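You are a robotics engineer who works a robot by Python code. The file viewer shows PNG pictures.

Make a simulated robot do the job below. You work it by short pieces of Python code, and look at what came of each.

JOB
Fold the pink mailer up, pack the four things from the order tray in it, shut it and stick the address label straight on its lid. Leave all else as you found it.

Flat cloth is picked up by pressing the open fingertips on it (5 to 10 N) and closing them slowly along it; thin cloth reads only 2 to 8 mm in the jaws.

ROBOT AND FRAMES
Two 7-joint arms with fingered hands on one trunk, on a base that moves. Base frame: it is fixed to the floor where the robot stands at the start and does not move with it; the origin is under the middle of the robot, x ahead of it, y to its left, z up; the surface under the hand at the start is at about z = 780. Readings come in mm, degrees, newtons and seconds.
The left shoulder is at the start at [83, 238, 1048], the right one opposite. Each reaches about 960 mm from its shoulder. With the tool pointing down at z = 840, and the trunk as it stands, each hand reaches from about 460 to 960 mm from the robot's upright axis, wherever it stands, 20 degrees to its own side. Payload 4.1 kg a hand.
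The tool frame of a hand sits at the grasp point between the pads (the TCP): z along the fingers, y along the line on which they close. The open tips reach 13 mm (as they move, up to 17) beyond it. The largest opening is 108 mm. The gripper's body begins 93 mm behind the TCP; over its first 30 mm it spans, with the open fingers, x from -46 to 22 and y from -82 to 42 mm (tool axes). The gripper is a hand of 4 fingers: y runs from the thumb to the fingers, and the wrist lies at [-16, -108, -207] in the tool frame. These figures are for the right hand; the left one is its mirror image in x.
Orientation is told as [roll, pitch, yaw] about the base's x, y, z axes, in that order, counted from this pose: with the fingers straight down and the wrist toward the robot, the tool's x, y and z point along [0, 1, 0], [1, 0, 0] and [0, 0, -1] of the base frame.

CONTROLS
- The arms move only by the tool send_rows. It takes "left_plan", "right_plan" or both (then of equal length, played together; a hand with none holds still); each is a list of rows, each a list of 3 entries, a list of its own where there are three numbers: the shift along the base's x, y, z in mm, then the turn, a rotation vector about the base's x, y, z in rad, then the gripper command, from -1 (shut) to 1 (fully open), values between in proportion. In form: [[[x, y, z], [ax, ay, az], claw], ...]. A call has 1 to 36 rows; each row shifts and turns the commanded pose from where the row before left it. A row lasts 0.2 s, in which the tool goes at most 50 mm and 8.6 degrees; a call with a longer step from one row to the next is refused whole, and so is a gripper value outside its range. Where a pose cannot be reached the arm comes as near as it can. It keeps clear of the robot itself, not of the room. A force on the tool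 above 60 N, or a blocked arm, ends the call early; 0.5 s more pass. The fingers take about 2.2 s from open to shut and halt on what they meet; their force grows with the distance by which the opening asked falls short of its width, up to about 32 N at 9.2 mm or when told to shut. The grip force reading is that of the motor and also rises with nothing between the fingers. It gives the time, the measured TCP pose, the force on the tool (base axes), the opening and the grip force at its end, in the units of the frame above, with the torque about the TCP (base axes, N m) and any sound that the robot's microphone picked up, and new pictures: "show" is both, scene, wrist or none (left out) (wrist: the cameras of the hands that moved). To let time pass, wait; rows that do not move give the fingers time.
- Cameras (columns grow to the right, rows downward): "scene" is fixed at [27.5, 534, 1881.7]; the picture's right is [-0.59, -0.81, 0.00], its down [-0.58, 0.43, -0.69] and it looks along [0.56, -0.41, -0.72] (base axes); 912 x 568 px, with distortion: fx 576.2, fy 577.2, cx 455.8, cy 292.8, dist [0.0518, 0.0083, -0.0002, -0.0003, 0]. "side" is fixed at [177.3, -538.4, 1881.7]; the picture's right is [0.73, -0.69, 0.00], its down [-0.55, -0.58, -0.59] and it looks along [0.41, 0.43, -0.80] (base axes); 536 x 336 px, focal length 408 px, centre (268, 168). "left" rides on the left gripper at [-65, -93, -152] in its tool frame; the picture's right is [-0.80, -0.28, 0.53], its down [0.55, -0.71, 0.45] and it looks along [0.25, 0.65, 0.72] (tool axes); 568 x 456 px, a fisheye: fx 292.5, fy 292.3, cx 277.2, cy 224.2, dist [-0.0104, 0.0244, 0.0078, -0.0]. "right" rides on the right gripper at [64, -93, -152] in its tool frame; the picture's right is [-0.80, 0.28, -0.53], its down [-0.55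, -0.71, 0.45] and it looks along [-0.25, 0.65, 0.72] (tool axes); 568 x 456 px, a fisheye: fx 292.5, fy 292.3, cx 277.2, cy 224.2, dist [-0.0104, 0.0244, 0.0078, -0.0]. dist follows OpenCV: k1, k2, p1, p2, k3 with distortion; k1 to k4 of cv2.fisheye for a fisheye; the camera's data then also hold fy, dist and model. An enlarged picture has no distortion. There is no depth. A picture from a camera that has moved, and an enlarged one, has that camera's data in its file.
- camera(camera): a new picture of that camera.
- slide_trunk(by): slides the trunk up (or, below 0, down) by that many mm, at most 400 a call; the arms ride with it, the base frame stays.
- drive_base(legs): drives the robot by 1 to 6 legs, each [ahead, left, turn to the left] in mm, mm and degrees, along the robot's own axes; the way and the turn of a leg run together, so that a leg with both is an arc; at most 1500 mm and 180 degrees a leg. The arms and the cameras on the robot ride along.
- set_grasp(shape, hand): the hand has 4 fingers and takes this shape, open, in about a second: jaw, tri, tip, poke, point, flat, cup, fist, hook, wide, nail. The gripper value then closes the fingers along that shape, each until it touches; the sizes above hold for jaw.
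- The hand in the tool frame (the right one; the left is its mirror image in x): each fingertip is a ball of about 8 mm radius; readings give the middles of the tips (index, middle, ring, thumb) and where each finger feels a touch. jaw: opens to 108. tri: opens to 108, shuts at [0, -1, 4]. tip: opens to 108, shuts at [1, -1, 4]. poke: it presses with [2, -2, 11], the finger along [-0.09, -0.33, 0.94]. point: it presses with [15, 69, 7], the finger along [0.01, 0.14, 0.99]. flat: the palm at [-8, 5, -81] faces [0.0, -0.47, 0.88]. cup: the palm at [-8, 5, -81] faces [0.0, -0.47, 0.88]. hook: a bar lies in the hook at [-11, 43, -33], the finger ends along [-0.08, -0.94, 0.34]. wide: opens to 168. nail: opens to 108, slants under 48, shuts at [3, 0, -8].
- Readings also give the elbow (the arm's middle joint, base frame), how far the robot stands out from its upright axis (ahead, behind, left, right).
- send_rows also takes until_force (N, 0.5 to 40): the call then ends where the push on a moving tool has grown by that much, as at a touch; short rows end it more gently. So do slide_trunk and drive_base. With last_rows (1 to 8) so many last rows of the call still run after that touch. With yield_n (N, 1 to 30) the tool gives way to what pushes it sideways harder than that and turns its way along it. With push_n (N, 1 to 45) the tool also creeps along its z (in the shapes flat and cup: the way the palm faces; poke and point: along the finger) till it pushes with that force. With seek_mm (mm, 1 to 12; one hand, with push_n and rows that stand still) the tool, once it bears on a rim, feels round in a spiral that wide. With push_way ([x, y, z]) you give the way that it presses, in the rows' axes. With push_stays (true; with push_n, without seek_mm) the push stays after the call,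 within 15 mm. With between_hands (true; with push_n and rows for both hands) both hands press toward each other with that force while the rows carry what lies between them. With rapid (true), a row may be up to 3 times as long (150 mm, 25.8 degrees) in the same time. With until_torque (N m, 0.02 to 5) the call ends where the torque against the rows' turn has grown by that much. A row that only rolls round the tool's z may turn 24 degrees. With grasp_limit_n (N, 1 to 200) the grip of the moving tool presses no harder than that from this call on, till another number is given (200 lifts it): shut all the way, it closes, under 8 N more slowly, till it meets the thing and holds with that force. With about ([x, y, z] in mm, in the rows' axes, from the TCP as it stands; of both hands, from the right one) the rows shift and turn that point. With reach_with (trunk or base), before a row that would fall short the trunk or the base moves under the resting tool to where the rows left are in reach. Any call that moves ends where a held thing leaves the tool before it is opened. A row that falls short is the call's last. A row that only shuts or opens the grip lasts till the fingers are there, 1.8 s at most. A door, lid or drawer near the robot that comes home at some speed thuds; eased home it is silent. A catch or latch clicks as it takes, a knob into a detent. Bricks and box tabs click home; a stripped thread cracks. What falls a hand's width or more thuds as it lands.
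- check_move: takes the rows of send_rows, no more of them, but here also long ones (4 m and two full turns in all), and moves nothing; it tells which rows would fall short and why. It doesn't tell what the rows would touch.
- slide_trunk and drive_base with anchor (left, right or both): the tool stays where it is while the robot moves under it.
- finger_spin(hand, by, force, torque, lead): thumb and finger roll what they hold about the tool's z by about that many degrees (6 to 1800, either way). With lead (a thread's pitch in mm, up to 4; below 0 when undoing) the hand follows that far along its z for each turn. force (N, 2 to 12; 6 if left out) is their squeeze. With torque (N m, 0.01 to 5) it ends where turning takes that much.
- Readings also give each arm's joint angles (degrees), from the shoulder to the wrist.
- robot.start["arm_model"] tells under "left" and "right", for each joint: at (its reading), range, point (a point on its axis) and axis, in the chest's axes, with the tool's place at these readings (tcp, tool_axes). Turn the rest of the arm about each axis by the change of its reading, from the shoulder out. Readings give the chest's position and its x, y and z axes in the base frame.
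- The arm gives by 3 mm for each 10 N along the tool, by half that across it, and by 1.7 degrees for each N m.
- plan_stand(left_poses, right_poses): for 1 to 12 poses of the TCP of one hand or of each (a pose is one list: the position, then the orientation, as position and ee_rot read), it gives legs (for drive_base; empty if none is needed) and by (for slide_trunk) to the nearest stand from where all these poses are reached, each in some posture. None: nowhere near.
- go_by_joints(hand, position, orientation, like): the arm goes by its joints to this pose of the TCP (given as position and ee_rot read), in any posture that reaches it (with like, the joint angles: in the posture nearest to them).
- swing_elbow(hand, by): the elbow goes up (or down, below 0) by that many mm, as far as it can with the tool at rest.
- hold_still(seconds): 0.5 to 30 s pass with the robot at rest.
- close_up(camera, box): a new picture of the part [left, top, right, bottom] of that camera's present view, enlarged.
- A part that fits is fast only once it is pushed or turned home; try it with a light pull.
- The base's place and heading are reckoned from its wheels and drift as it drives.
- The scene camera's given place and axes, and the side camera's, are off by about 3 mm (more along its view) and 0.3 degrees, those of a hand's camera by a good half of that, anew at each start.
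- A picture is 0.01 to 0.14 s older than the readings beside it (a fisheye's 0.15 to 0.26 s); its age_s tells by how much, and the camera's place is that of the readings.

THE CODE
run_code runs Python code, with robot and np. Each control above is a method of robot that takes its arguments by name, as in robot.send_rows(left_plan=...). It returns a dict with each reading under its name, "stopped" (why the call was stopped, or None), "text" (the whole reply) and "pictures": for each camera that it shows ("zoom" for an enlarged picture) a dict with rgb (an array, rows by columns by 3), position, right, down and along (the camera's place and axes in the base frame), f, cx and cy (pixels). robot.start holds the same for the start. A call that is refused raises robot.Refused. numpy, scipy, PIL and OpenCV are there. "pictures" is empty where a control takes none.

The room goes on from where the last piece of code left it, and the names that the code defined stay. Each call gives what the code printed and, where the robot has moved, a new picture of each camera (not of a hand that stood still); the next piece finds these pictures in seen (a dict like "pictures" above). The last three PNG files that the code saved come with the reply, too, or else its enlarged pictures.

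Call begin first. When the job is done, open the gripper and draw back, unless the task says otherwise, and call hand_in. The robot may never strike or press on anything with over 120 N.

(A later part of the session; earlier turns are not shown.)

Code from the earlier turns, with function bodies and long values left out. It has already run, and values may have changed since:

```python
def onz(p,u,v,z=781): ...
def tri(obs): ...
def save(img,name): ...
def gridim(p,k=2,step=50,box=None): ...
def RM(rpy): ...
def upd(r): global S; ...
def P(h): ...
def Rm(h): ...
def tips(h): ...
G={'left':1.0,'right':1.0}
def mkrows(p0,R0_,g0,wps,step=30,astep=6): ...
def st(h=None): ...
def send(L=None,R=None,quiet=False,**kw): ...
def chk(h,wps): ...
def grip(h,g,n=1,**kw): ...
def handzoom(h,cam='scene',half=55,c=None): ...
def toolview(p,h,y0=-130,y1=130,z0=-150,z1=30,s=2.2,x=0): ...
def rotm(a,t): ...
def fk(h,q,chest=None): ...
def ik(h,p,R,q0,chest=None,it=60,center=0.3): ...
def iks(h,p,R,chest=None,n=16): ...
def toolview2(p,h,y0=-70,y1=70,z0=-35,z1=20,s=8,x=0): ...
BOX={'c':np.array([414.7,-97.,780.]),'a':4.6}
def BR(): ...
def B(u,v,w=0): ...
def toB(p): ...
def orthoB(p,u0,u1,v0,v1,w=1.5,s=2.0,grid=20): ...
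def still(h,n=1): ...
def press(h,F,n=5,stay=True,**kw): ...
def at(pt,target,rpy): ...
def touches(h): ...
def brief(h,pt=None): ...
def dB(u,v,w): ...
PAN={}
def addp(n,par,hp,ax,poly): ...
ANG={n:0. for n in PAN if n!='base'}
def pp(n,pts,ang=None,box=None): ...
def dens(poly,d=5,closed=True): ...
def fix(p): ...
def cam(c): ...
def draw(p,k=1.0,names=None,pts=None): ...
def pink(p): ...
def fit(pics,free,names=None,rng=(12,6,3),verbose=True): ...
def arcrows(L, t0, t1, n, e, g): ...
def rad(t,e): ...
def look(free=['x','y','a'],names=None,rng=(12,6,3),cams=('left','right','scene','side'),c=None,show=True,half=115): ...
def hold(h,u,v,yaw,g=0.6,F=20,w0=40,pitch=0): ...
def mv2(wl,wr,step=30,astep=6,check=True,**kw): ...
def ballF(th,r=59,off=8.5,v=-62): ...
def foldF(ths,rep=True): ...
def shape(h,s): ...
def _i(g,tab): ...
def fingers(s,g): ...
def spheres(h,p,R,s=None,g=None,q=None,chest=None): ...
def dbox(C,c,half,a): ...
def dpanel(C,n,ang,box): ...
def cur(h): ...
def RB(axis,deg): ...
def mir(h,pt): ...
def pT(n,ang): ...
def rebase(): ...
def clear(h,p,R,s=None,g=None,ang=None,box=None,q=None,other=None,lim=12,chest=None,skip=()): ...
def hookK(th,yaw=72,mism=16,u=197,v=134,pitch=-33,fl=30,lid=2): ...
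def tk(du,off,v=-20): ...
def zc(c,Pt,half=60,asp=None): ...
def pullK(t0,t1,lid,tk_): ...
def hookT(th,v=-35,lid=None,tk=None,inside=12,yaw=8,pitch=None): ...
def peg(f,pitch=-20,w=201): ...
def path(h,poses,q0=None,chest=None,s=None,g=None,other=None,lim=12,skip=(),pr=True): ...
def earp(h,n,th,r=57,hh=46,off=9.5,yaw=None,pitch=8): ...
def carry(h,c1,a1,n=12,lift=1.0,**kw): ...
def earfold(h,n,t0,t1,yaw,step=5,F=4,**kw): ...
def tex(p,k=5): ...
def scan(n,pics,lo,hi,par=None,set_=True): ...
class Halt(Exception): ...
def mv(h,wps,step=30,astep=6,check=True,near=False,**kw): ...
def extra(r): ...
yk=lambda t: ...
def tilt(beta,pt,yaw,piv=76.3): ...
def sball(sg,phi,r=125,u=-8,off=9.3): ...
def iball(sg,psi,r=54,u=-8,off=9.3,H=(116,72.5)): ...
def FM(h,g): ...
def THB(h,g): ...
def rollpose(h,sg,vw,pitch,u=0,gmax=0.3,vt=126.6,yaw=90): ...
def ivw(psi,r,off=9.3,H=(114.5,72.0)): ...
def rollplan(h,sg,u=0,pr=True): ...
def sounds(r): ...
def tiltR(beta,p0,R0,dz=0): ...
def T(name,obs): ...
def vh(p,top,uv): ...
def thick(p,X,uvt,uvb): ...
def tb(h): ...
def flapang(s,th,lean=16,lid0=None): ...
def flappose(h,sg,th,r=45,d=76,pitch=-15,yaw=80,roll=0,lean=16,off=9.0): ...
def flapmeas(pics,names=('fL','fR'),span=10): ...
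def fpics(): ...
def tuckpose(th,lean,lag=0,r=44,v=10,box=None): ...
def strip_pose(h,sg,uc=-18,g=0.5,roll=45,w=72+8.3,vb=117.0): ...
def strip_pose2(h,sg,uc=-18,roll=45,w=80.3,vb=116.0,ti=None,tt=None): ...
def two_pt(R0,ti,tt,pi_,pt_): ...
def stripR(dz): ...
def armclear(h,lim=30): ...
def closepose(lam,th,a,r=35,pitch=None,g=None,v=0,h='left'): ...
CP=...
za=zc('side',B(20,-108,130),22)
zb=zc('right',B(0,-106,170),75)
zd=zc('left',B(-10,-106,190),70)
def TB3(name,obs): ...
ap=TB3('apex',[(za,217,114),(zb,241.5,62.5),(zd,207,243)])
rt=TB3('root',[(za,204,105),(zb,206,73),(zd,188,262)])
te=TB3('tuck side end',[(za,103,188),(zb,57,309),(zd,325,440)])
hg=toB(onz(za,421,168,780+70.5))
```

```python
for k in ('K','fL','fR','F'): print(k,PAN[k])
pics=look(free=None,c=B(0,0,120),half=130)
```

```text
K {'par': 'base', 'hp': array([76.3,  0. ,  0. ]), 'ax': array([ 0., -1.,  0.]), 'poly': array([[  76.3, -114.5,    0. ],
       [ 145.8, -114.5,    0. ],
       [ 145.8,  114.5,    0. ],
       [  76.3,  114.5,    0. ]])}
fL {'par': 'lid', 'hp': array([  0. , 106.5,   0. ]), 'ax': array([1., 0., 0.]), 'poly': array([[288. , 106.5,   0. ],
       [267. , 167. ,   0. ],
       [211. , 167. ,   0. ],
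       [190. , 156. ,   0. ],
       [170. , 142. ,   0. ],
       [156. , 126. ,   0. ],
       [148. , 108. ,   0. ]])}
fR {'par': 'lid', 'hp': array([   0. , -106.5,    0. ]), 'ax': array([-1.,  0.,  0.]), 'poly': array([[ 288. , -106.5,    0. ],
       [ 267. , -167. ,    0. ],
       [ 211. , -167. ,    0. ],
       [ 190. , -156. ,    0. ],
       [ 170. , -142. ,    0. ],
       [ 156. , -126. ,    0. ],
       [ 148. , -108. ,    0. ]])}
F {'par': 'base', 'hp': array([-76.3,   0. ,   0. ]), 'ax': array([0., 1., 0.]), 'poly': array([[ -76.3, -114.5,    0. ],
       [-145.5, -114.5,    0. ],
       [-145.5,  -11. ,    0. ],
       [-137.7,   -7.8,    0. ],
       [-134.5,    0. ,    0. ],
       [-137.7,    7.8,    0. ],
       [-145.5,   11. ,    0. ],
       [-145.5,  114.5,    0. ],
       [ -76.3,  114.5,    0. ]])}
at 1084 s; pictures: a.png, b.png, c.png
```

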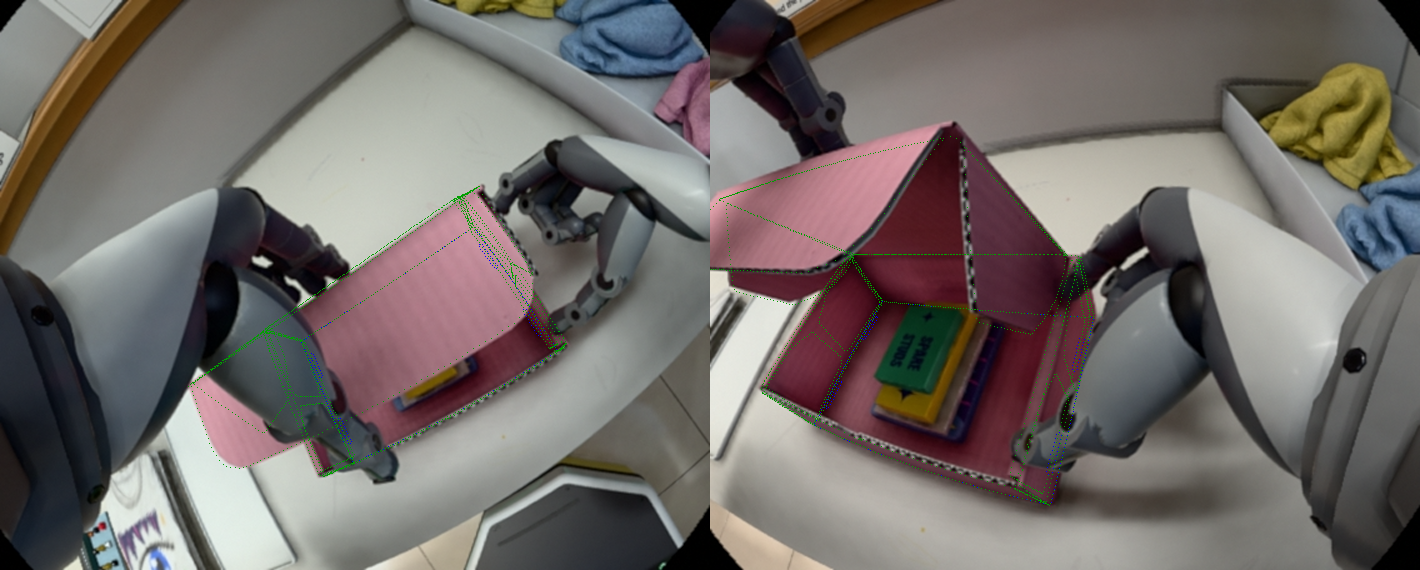

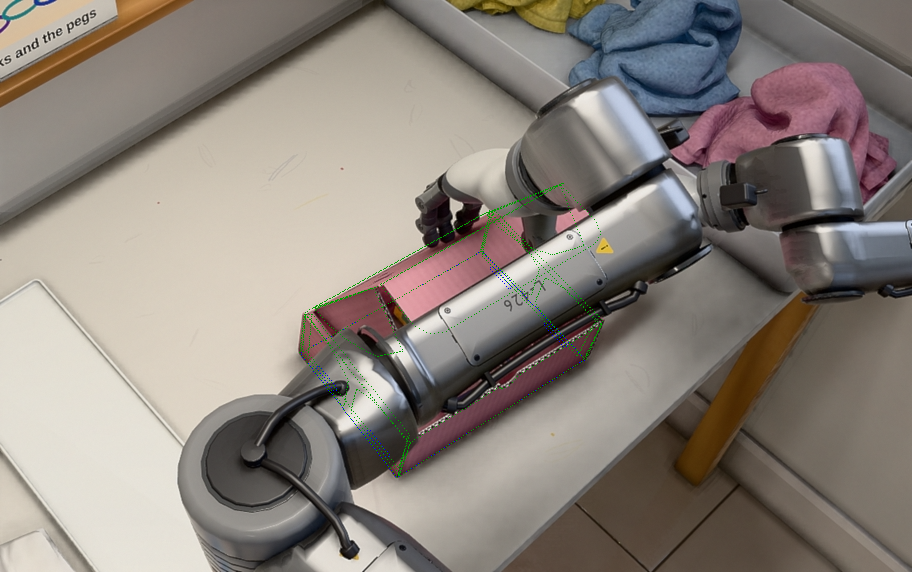

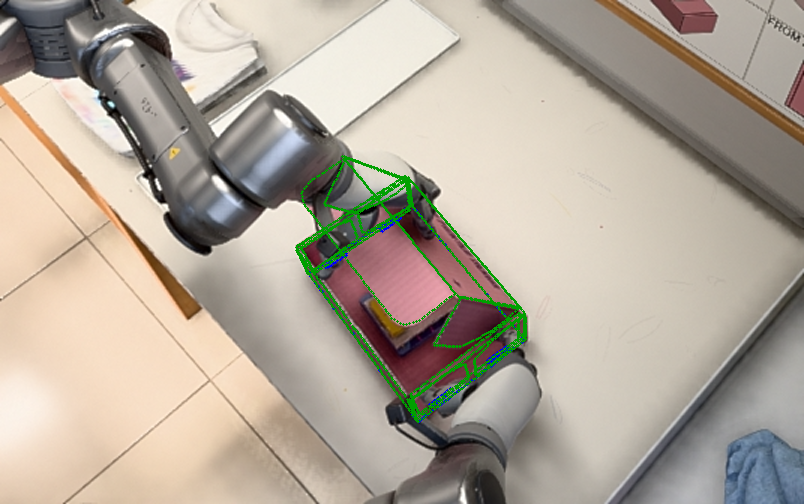

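```python
CR=298.3
PAN['lid']['poly'][1:3,0]=CR
PAN['tuck']['hp'][0]=CR; PAN['tuck']['poly'][[0,7],0]=CR
ANG['tuck']=69
def closepose(lam,th,a,r=35,pitch=None,g=None,v=0,h='left'):
    an=dict(ANG,lid=lam,tuck=th)
    Fp=toB(pp('lid',[(CR-a,0,-9.0)],an)[0]); Tp=toB(pp('tuck',[(CR+r,0,-9.0)],an)[0])
    Fp=np.array(Fp,float); Tp=np.array(Tp,float)
    if pitch is None:
        D=np.hypot(Fp[0]-Tp[0],Fp[2]-Tp[2]); gs=np.arange(-0.9,1,0.005)
        g=gs[np.argmin([abs(np.linalg.norm((FM(h,x)-THB(h,x))[1:])-D) for x in gs])]
        d=FM(h,g)-THB(h,g); pitch=-np.degrees(np.arctan2(Fp[2]-Tp[2],Fp[0]-Tp[0]))-np.degrees(np.arctan2(d[2],d[1]))
    o=[0,pitch,BOX['a']]; R=RM(o)
    p=B(Fp[0],v+FM(h,g)[0]-THB(h,g)[0],Fp[2])-R@FM(h,g)
    return (p,o,round(float(g),3)),{'lid':lam,'tuck':th}
CP2=[closepose(44,69,47,pitch=12,g=0.75)]+[closepose(*x) for x in [(47,78,48),(52,90,49),(57,99,50),(62,105,51),(67,106,52),(72,104,52)]]
for (p,o,g),an in CP2:
    a2=dict(ANG,**an)
    th=p+RM(o)@THB('left',g); fm=p+RM(o)@FM('left',g)
    print(an,np.round(p,1),np.round(o,1),g,'thumb',toB(th),'mid',toB(fm),'apex',toB(pp('lid',[(CR,0,0)],a2)[0]),'tip',toB(pp('tuck',[(358,0,0)],a2)[0]))
print(toB(tips('left')[1]) if callable(tips) else '')
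```

```text
{'lid': 44, 'tuck': 69} [377.4 -75.2 950.3] [ 0.  12.  -4.4] 0.75 thumb [-93.2   0.  179.4] mid [ 13.7   3.8 154.6] apex [-24.6   0.  183.3] tip [-80.2   0.  161.5]
{'lid': 47, 'tuck': 78} [390.3 -74.3 942. ] [ 0.  10.2 -4.4] 0.12 thumb [-64.7   0.  166. ] mid [ 10.1   5.6 150.4] apex [-30.4  -0.  177.7] tip [-80.2  -0.  144.9]
{'lid': 52, 'tuck': 90} [384.9 -73.7 929. ] [ 0.   0.8 -4.4] 0.05 thumb [-68.4  -0.  146.6] mid [  4.2   5.8 143.6] apex [-39.3  -0.  167.9] tip [-77.3  -0.  121.9]
{'lid': 57, 'tuck': 99} [380.7 -73.2 916.9] [ 0.  -7.2 -4.4] -0.005 thumb [-70.5   0.  129.6] mid [ -1.    6.  136.3] apex [-47.3   0.  157.2] tip [-73.1  -0.  103.4]
{'lid': 62, 'tuck': 105} [377.3 -72.7 905.3] [  0.  -13.8  -4.4] -0.04 thumb [-71.9  -0.  114.4] mid [ -5.6   6.2 128.6] apex [-54.4   0.  146. ] tip [-69.4   0.   88.2]
{'lid': 67, 'tuck': 106} [373.8 -72.5 894.5] [  0.  -18.6  -4.4] -0.035 thumb [-74.6   0.  100.9] mid [ -9.4   6.2 120.7] apex [-60.4   0.  134.1] tip [-69.4   0.   75.1]
{'lid': 72, 'tuck': 104} [369.9 -72.3 884. ] [  0.  -22.9  -4.4] -0.02 thumb [-77.7  -0.   87.9] mid [-13.4   6.1 112.8] apex [-65.4   0.  121.8] tip [-71.3   0.   62.4]
[ 25.8   4.1 168.7]
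at 1084 s; pictures: none, as the robot has not moved
```

```python
path('left',[(p,o) for (p,o,g),an in CP2],g=0.2,other=cur('right'),skip=('box',))
r=mv('left',[CP2[0][0]],step=8,astep=3,near=True,until_force=12); tb('left'); tb('right')
ANG.update(CP2[0][1])
still('left',3)
pics=look(free=None,c=B(0,0,120),half=130,cams=('left','right','side'))
```

```text
0 OK  30 [ 92  30 -90 114  63 -77 103] index1/lid:-9 mid1/lid:-8 ring1/lid:-8 index0/tuck:5 ring0/tuck:11
1 OK  31 [ 90  30 -90 112  60 -77 103] mid2/lid:-8 index1/lid:-7 ring2/lid:-7 thumb1/tuck:1
2 OK  26 [ 85  29 -91 117  45 -84 109] ring1/lid:-9 mid1/lid:-8 index1/lid:-7 index0/tuck:0 ring0/tuck:5 mid0/tuck:9 thumb1/tuck:10
3 OK  24 [ 79  28 -91 119  31 -90 111] ring0/lid:-10 mid1/lid:-8 ring0/tuck:-6 index0/lid:-5 index0/tuck:-3 mid0/tuck:-2 palm/tuck:12
4 OK  18 [ 70  25 -89 119  18 -97 106] index0/tuck:-9 mid0/tuck:-8 ring0/tuck:-6 mid1/lid:-4 ring1/lid:1 palm/tuck:3 index0/lid:8
5 OK  14 [  53   20  -78  116   -1 -100   90] ring0/tuck:-7 palm/tuck:-6 mid0/tuck:-5 index0/tuck:-4 mid1/lid:7 ring1/lid:11
6 OK  24 [ 27   4 -58 111 -28 -90  58] palm/tuck:-15 index0/tuck:-10 mid0/tuck:-9 ring0/tuck:-8 thumbT/F:10
L p [376.3 -74.5 949.3] r [-0.3 12.  -4.1] F [ 1.6 -1.5  2.8] w 101.8 gf 5.2 j [ 72  24 -68 113  52 -99  92] el [ 280  282 1107]
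L [376.3 -74.5 949.3] F [1.6, -1.5, 2.8] w 101.8 gf 5.2 touch [[422.6, -85.6, 928.6], None, None, None]
R [ 395.8 -191.1  864.7] F [1.0, -2.2, 16.2] w 79.9 gf 0.1 touch [[447.8, -193.4, 850.6], None, None, [342.4, -184.4, 851.2]]
at 1085 s; pictures: scene, left, side, a.png, c.png
```

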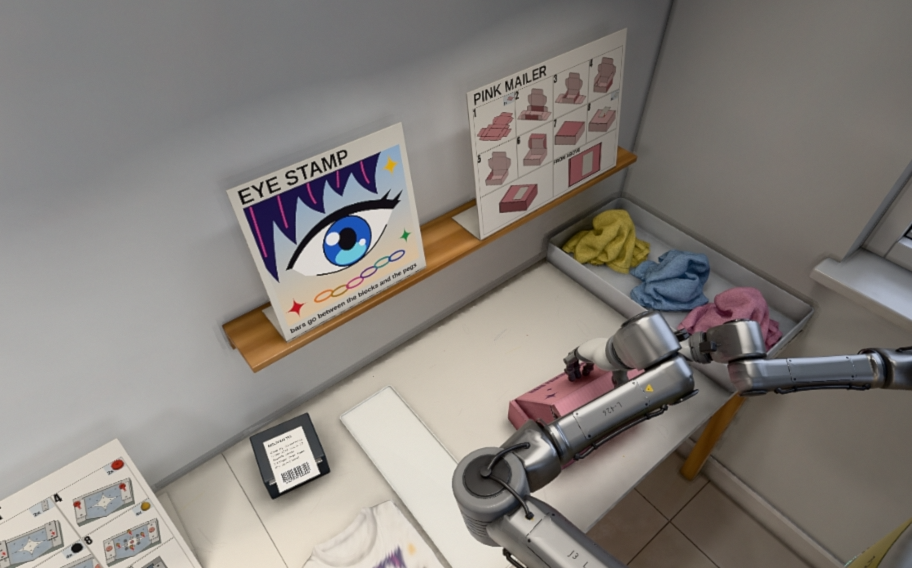

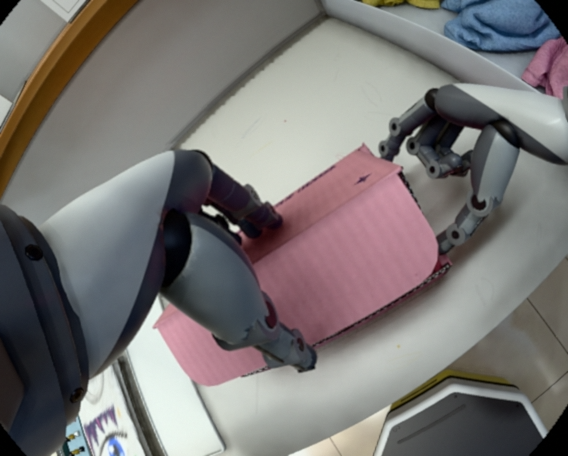

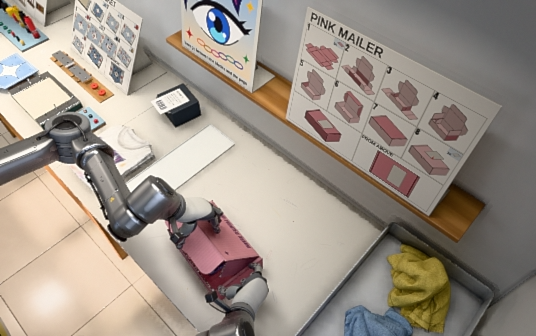

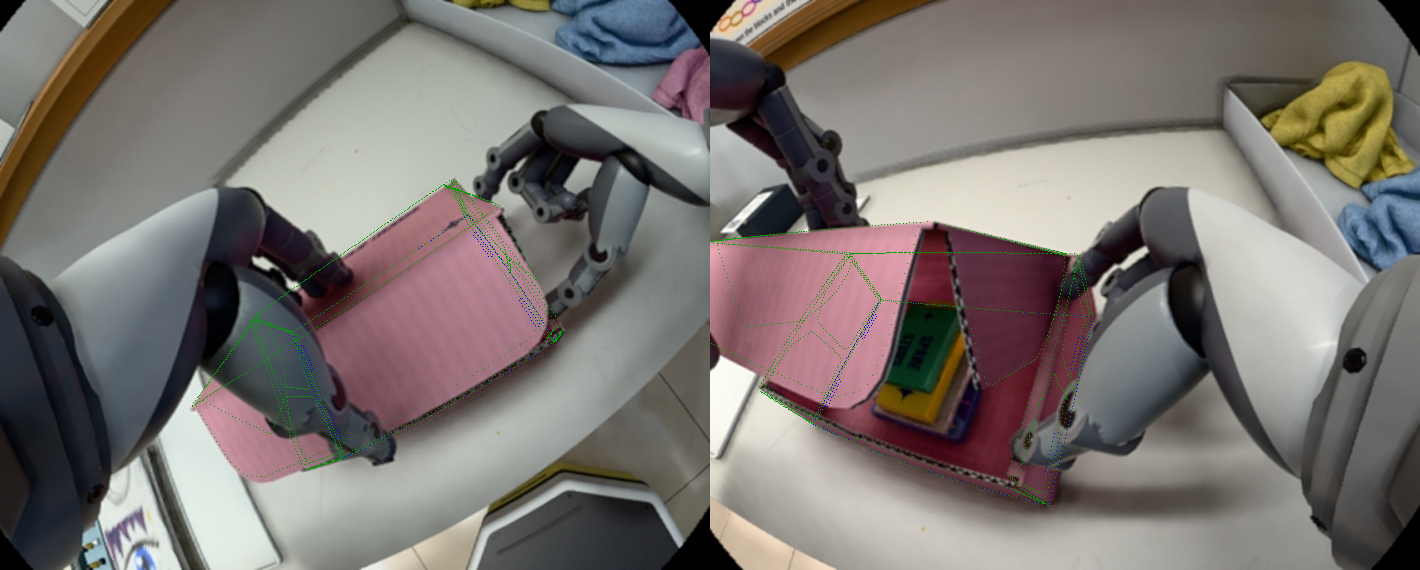

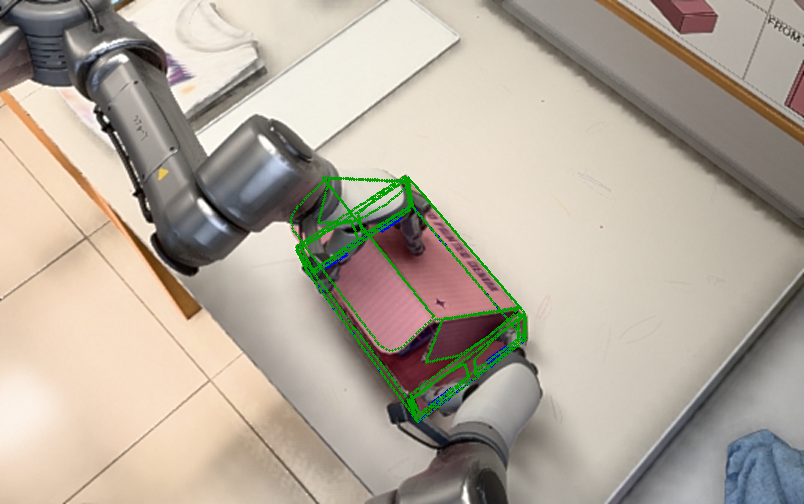

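```python
for (p,o,g),an in CP2[1:]:
    path('left',[(p,o,dict(ANG,**an))],g=g,other=cur('right'))
rows=mkrows(P('left'),Rm('left'),G['left'],[c[0] for c in CP2[1:]],8,3)
print(len(rows)); print(robot.check_move(left_plan=[[list(map(float,r[0])),list(map(float,r[1])),float(r[2])] for r in rows[:36]])['text'][:900])
```

```text
0 OK  31 [ 90  30 -89 112  60 -78 102] indexT/lid:-0 midT/lid:-0 thumbT/tuck:-0 ringT/lid:4
0 OK  26 [ 85  29 -90 117  45 -84 108] thumbT/tuck:-0 indexT/lid:-0 midT/lid:-0 ringT/lid:4
0 OK  24 [ 79  27 -91 119  31 -91 110] thumbT/tuck:-0 indexT/lid:-0 midT/lid:-0 ringT/lid:4
0 OK  17 [ 69  25 -87 119  17 -97 105] indexT/lid:-0 midT/lid:-0 thumbT/tuck:-0 ringT/lid:4
0 OK  14 [  53   19  -77  116   -1 -100   89] indexT/lid:-0 midT/lid:-0 thumbT/tuck:-0 ringT/lid:4
0 OK  20 [ 35  10 -66 112 -21 -95  70] thumbT/tuck:-0 indexT/lid:-0 midT/lid:-0 ringT/lid:4 thumbT/F:12
16
every row is in reach
left fingertips at the last pose, as now bent (base frame): [[421.0, -85.0, 898.0], [425.0, -67.0, 901.0], [423.0, -49.0, 904.0], [327.0, -63.0, 860.0]]
at 1085 s; pictures: scene, side
```

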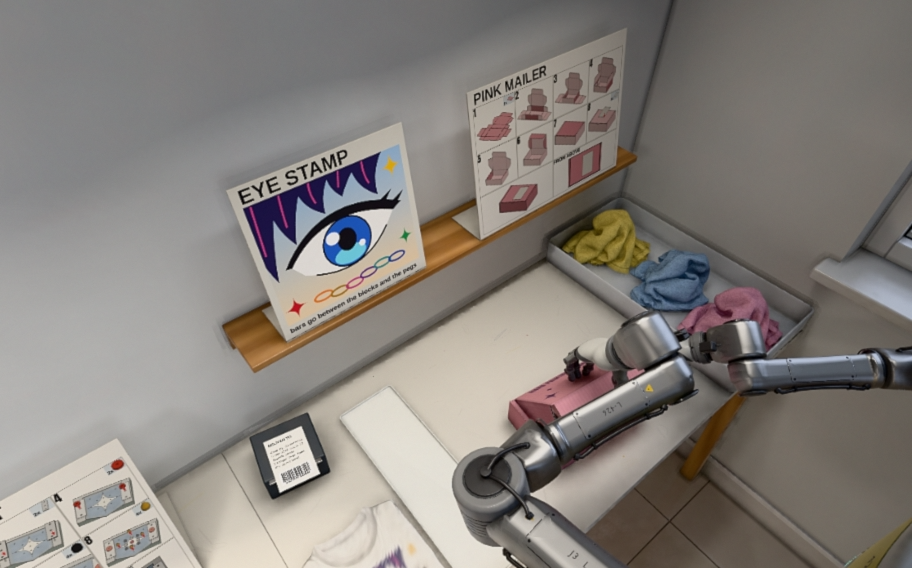

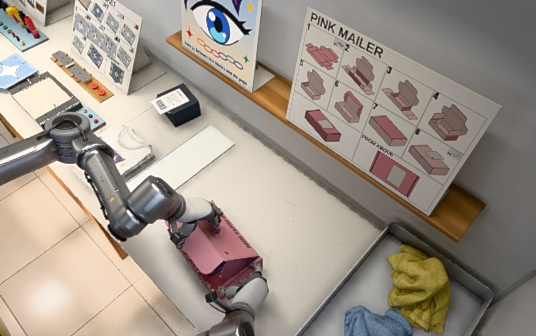

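```python
def cstat():
    tb('left'); tb('right'); print('L tips',[toB(t).tolist() for t in tips('left')])
cstat()
p,o,g=CP2[1][0]
r=mv('left',[(p,o,g,10)],step=8,astep=3,near=True,until_force=12); 
still('left',4); cstat()
ANG.update(CP2[1][1])
pics=look(free=None,c=B(0,0,120),half=130,cams=('left','right'))
```

```text
L [376.3 -74.5 949.3] F [1.6, -1.5, 2.8] w 101.8 gf 5.2 touch [[422.6, -85.6, 928.6], None, None, None]
R [ 395.8 -191.1  864.7] F [1.0, -2.2, 16.2] w 79.9 gf 0.1 touch [[447.8, -193.4, 850.6], None, None, [342.4, -184.4, 851.2]]
L tips [[10.174113094625584, -13.195542289718057, 152.52884553624074], [13.25088736677197, 4.729469070451286, 153.4970540964474], [13.249049422955336, 22.65197440001653, 157.77768481325404], [-90.05023522991588, 0.19015152510795227, 175.7872462554801]]
L p [391.5 -76.  942.7] r [-0.1 10.6 -4.7] F [ 1.1 -0.8  2.6] w 66.7 gf 4.4 j [ 72  24 -69 111  49 -97  90] el [ 277  284 1109]
L [391.5 -76.  942.7] F [1.1, -0.8, 2.6] w 66.7 gf 4.4 touch [[427.5, -87.2, 926.5], [431.0, -71.0, 923.2], None, [358.4, -68.5, 940.4]]
R [ 395.8 -191.2  864.8] F [0.2, -3.6, 17.4] w 81.3 gf 0.1 touch [[446.8, -193.3, 851.8], None, None, [342.6, -184.0, 851.4]]
L tips [[16.647159181274983, -13.98686883719435, 150.6814687055106], [15.755654534261112, 4.618025750771768, 150.83351092011435], [21.821731599199953, 20.39291387910824, 153.4499232692466], [-63.163341296836066, -1.6665642574928743, 166.93090280325123]]
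at 1088 s; pictures: scene, left, side, a.png
```

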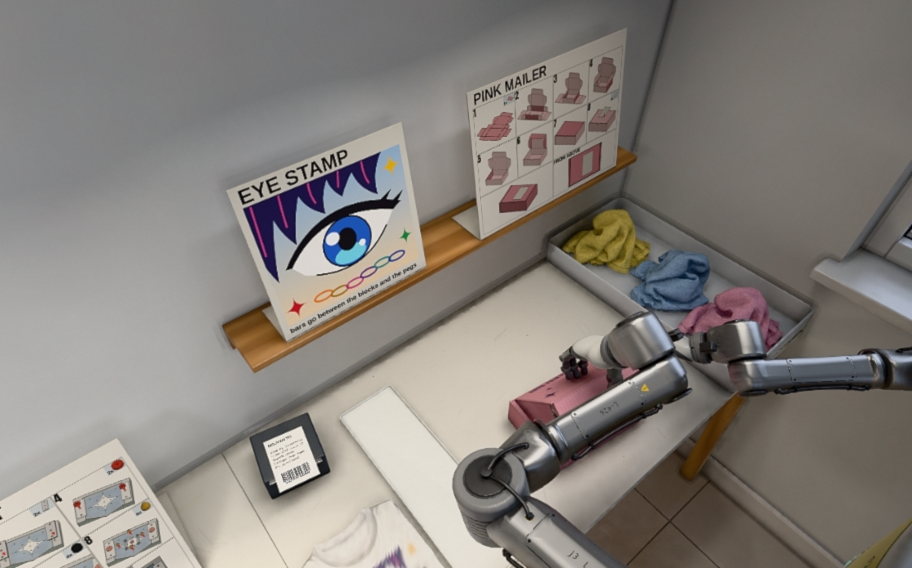

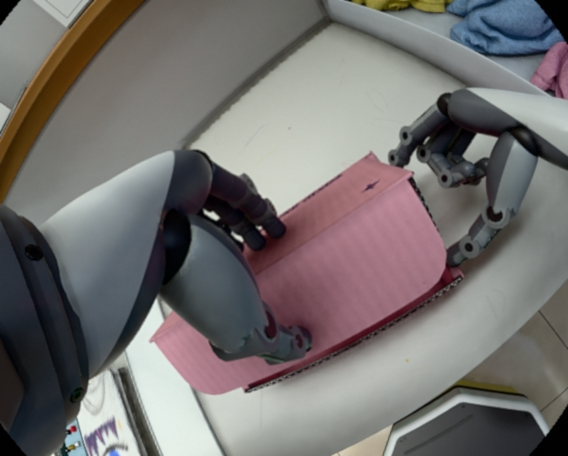

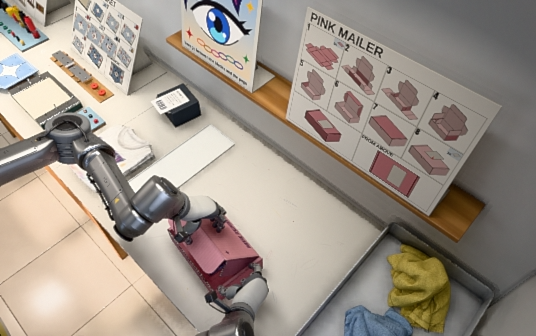

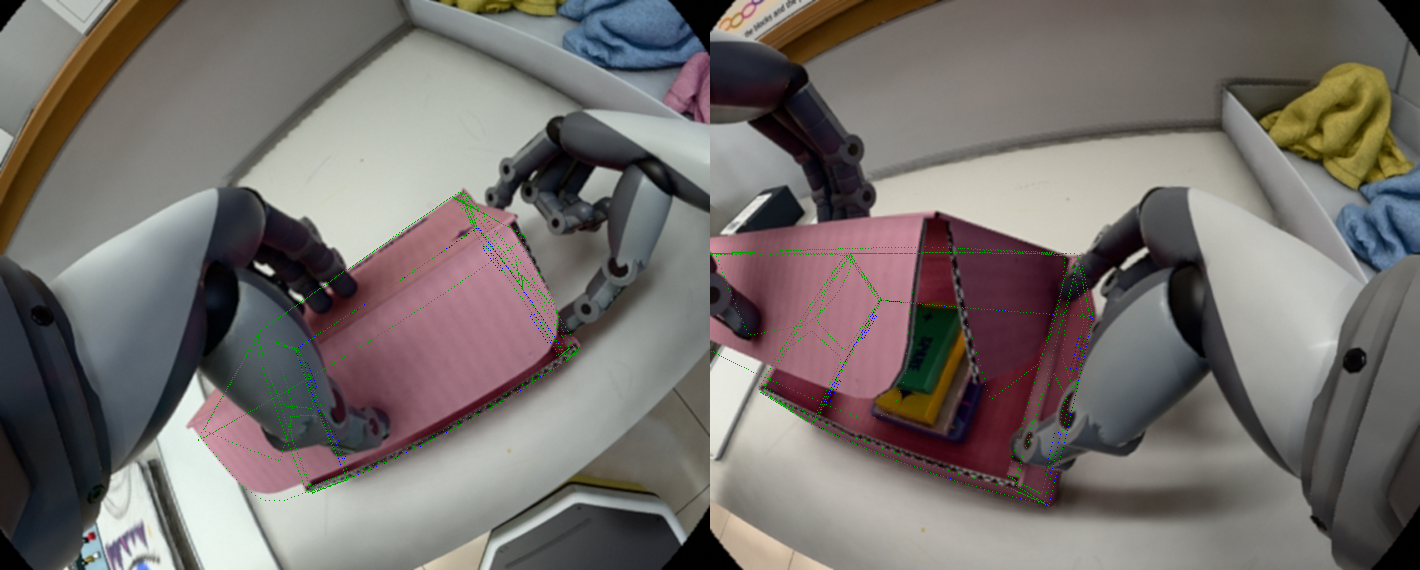

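```python
from scipy.optimize import brentq
def angs():
    t=[toB(x) for x in tips('left')]
    def dist(n,q,an):
        R,tt=pT(n,an); return (R.T@(q-tt))[2]
    lam=max(brentq(lambda l: dist('lid',q,dict(ANG,lid=l))+9,0,110) for q in t[:3])
    try: th=brentq(lambda x: dist('tuck',t[3],dict(ANG,lid=lam,tuck=x))+9,40,140)
    except Exception: th=np.nan
    an=dict(ANG,lid=lam,tuck=th)
    R,tt=pT('tuck',an); r=(R.T@(t[3]-tt))[0]-CR
    R,tt=pT('lid',an); a=CR-(R.T@(t[1]-tt))[0]
    print('lid %.1f tuck %.1f r %.1f a %.1f'%(lam,th,r,a),'tip',np.round(toB(pp('tuck',[(358,0,0)],an)[0]),1))
    return lam,th
def cstat():
    tb('left'); tb('right'); print('L tips',[np.round(toB(t),1).tolist() for t in tips('left')]); return angs()
cstat()
p,o,g=CP2[2][0]
r=mv('left',[(p,o,g-0.05,8)],step=8,astep=3,near=True,until_force=12); 
still('left',4); l,t=cstat()
ANG.update(lid=l,tuck=t)
pics=look(free=None,c=B(0,0,120),half=130,cams=('left','right'))
```

```text
L [391.5 -76.  942.7] F [1.1, -0.8, 2.6] w 66.7 gf 4.4 touch [[427.5, -87.2, 926.5], [431.0, -71.0, 923.2], None, [358.4, -68.5, 940.4]]
R [ 395.8 -191.2  864.8] F [0.2, -3.6, 17.4] w 81.3 gf 0.1 touch [[446.8, -193.3, 851.8], None, None, [342.6, -184.0, 851.4]]
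L tips [[16.6, -14.0, 150.7], [15.8, 4.6, 150.8], [21.8, 20.4, 153.4], [-63.2, -1.7, 166.9]]
lid 44.6 tuck 82.1 r 39.3 a 51.3 tip [-74.6   0.  147.9]
L p [384.7 -73.6 930.7] r [ 0.2  0.5 -4.7] F [-1.4 -0.6  2.2] w 55.0 gf 4.3 j [ 70  24 -74 116  36 -98  95] el [ 275  292 1094]
L [384.7 -73.6 930.7] F [-1.4, -0.6, 2.2] w 55.0 gf 4.3 touch [[415.9, -84.6, 921.0], [419.7, -70.8, 917.0], None, [356.7, -68.1, 923.6]]
R [ 395.7 -191.1  864.9] F [0.0, -2.8, 16.5] w 81.9 gf 0.0 touch [[447.8, -193.9, 850.0], None, None, [342.4, -184.6, 852.0]]
L tips [[4.3, -12.8, 146.7], [5.6, 4.7, 146.0], [9.2, 23.4, 150.4], [-66.0, -0.9, 147.6]]
lid 50.7 tuck 93.4 r 35.9 a 48.3 tip [-73.4  -0.  123.2]
at 1090 s; pictures: scene, left, side, a.png
```

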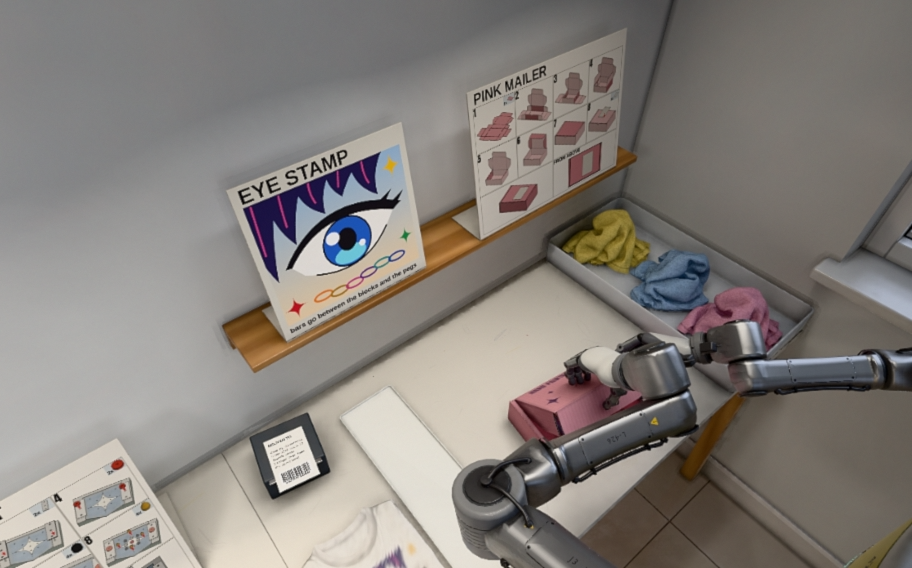

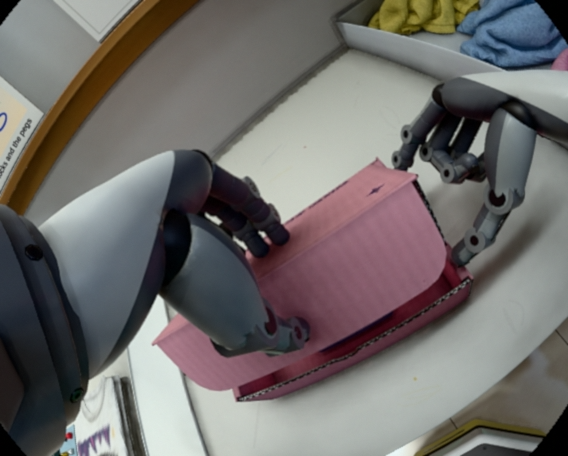

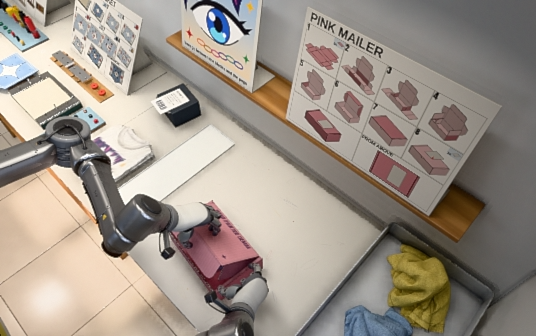

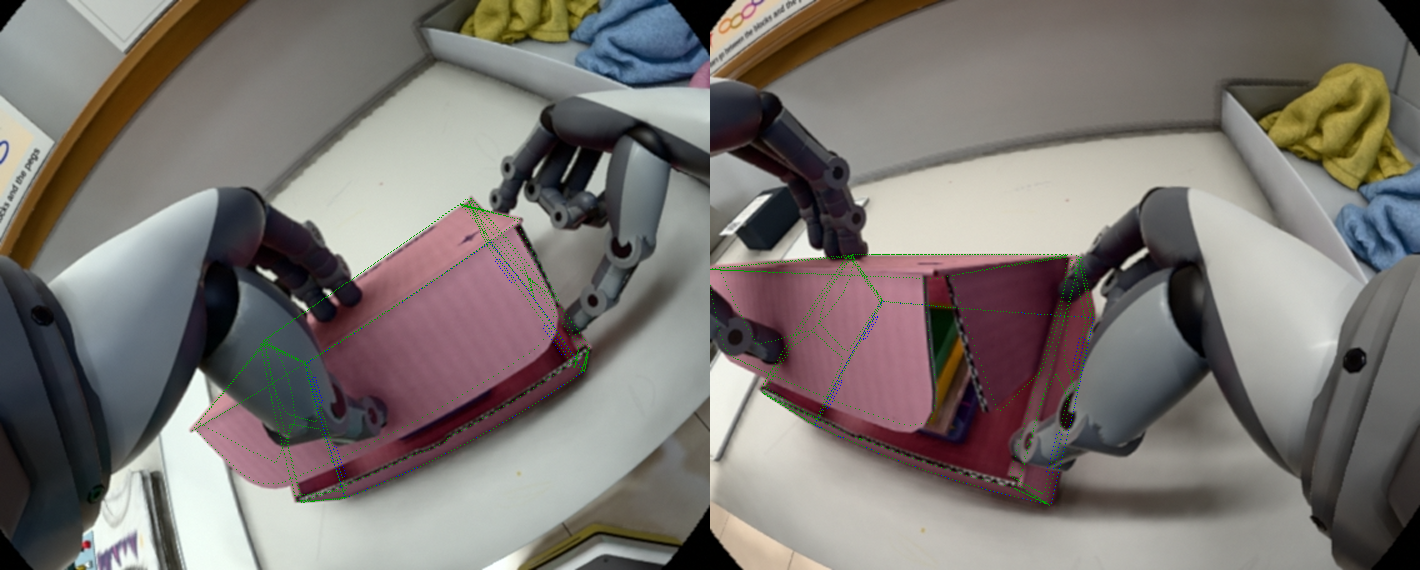

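```python
for k in (3,4):
    p,o,g=CP2[k][0]
    r=mv('left',[(p,o,g-0.04,6)],step=8,astep=3,near=True,until_force=10); 
    still('left',2); l,t=cstat()
    if r['stopped']: break
ANG.update(lid=l,tuck=t)
still('left',2)
pics=look(free=None,c=B(0,0,90),half=130,cams=('left','right','scene'))
```

```text
L p [379.3 -72.3 915.7] r [-0.2 -7.1 -4.1] F [-2.9  0.4  4.5] w 52.5 gf 4.0 j [ 68  24 -80 119  24 -98  99] el [ 267  293 1081]
L [379.3 -72.3 915.7] F [-2.9, 0.4, 4.5] w 52.5 gf 4.0 touch [[408.7, -83.4, 910.8], [412.8, -66.0, 907.9], None, [352.9, -67.5, 904.8]]
R [ 396.  -191.   864.7] F [-1.3, -2.2, 18.1] w 78.4 gf 0.0 touch [[447.5, -193.1, 851.2], None, None, [343.4, -184.0, 851.6]]
L tips [[-3.6, -11.9, 135.9], [-5.0, 6.0, 136.8], [-0.3, 23.0, 140.1], [-71.3, -0.5, 128.8]]
lid 58.0 tuck 98.1 r 33.4 a 46.6 tip [-74.5   0.  101.2]
L p [376.  -71.3 905.3] r [  0.2 -13.9  -4.6] F [-4.2 -1.7  3.7] w 49.1 gf 3.0 j [ 66  24 -85 119  15 -99 102] el [ 262  296 1068]
L [376.  -71.3 905.3] F [-4.2, -1.7, 3.7] w 49.1 gf 3.0 touch [[403.1, -82.6, 904.0], [409.2, -66.6, 902.2], None, [351.4, -66.8, 893.1]]
R [ 395.7 -191.1  864.8] F [-0.7, -2.6, 19.8] w 80.5 gf 0.0 touch [[447.3, -193.7, 851.1], None, None, [342.1, -183.9, 851.4]]
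L tips [[-9.7, -11.7, 129.0], [-8.8, 7.6, 129.8], [-13.0, 24.3, 133.0], [-71.6, 1.0, 114.8]]
lid 62.9 tuck 105.6 r 31.9 a 47.7 tip [-69.1  -0.   85.7]
at 1093 s; pictures: scene, left, side, a.png, b.png
```

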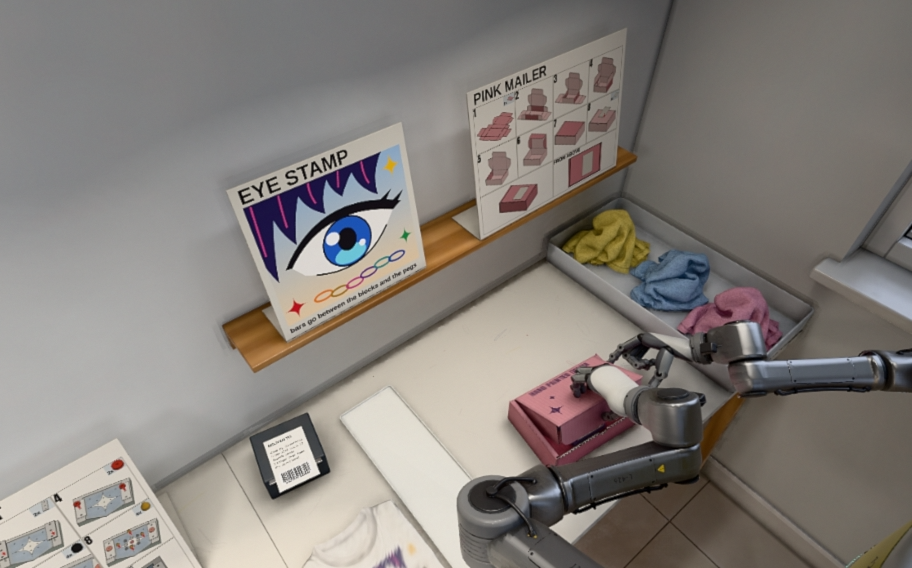

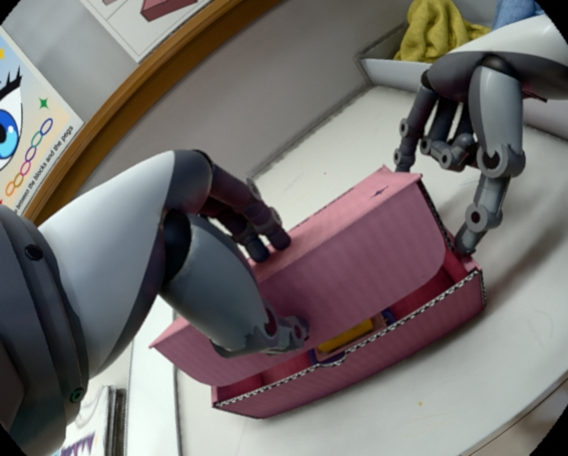

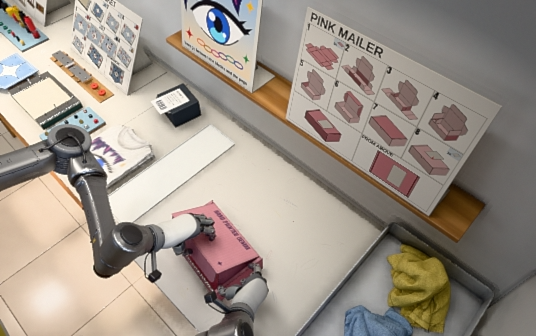

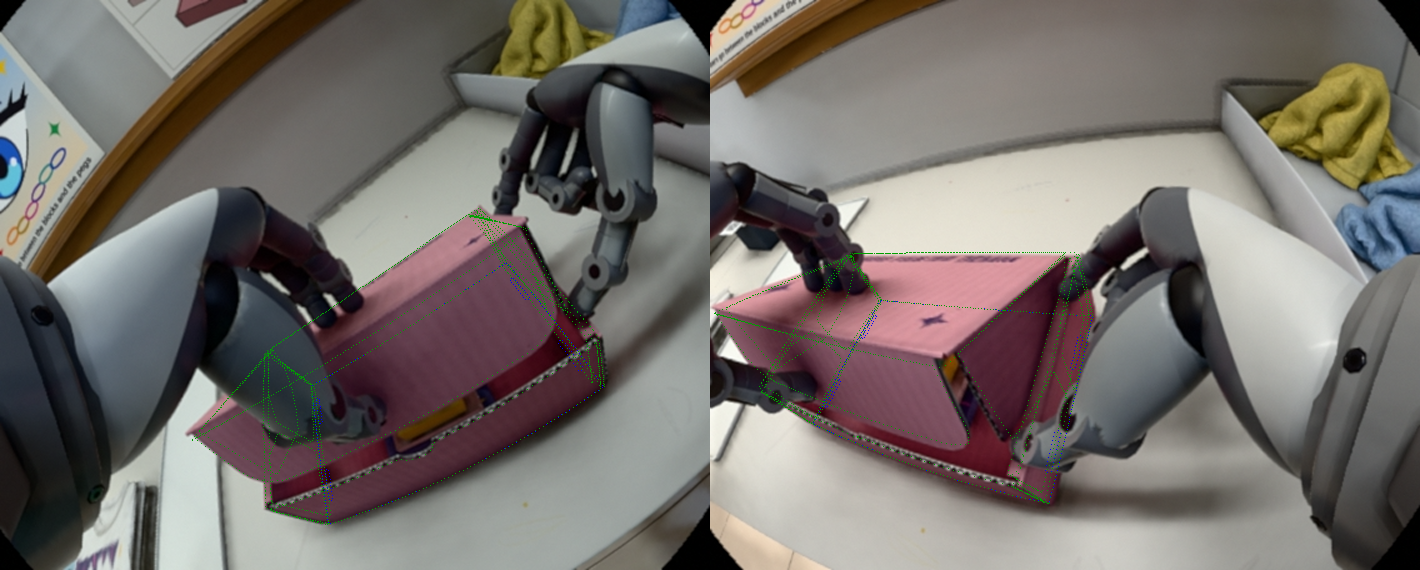

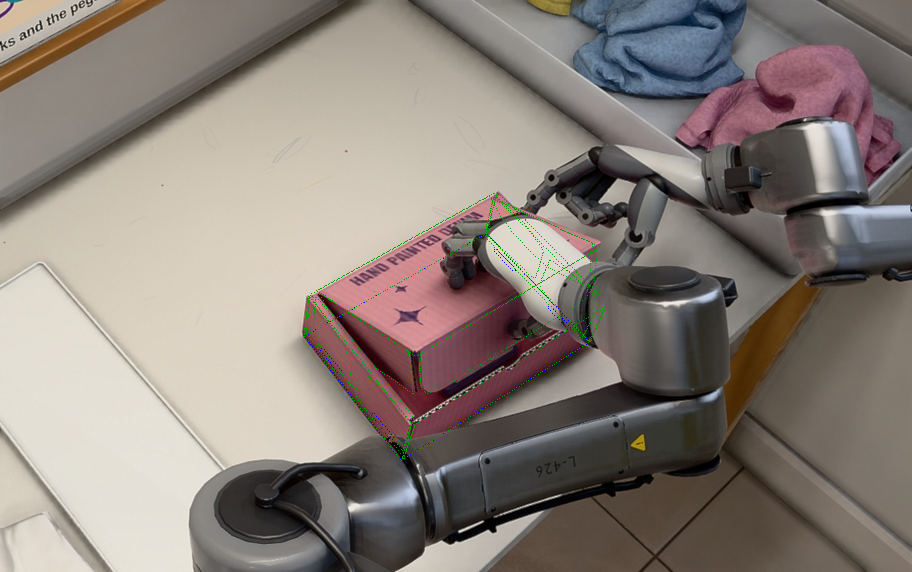

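```python
for k in (5,6):
    p,o,g=CP2[k][0]
    r=mv('left',[(p,o,g-0.04,6)],step=8,astep=3,near=True,until_force=8); 
    still('left',2); l,t=cstat()
    if r['stopped']: break
ANG.update(lid=l,tuck=t)
still('left',2)
pics=look(free=None,c=B(0,0,90),half=130,cams=('left','right','scene'))
```

```text
L p [374.8 -72.8 893.4] r [  0.1 -18.4  -4.5] F [-3.2  1.9  2.8] w 50.9 gf 3.6 j [ 65  23 -89 118   8 -99 104] el [ 257  291 1055]
L [374.8 -72.8 893.4] F [-3.2, 1.9, 2.8] w 50.9 gf 3.6 touch [None, None, None, [349.7, -67.2, 878.8]]
R [ 395.9 -190.9  864.7] F [-0.8, -1.9, 18.0] w 79.2 gf 0.1 touch [[447.7, -193.0, 851.1], None, None, [342.5, -183.3, 852.0]]
L tips [[-10.1, -13.5, 119.0], [-9.0, 6.2, 119.3], [-14.8, 22.8, 123.2], [-74.4, -1.5, 100.0]]
lid 68.0 tuck 106.7 r 33.0 a 53.1 tip [-68.7   0.   72.4]
L p [370.1 -72.  885.1] r [  0.  -22.8  -4. ] F [ 0.3 -0.1  2.6] w 50.0 gf 2.5 j [  64   22  -93  118    1 -100  106] el [ 254  290 1048]
L [370.1 -72.  885.1] F [0.3, -0.1, 2.6] w 50.0 gf 2.5 touch [[398.1, -83.3, 888.1], [404.7, -64.7, 885.6], [398.0, -45.5, 888.0], [346.6, -68.2, 868.5]]
R [ 395.6 -191.2  864.8] F [-3.1, -1.2, 17.7] w 79.8 gf 0.1 touch [[447.5, -193.6, 850.9], None, None, [343.6, -185.4, 851.4]]
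L tips [[-16.7, -12.2, 114.2], [-15.0, 6.6, 114.1], [-21.4, 23.9, 116.4], [-77.4, -0.9, 89.3]]
lid 71.9 tuck 104.4 r 33.8 a 50.1 tip [-70.9  -0.   62.7]
at 1096 s; pictures: scene, left, side, a.png, b.png
```

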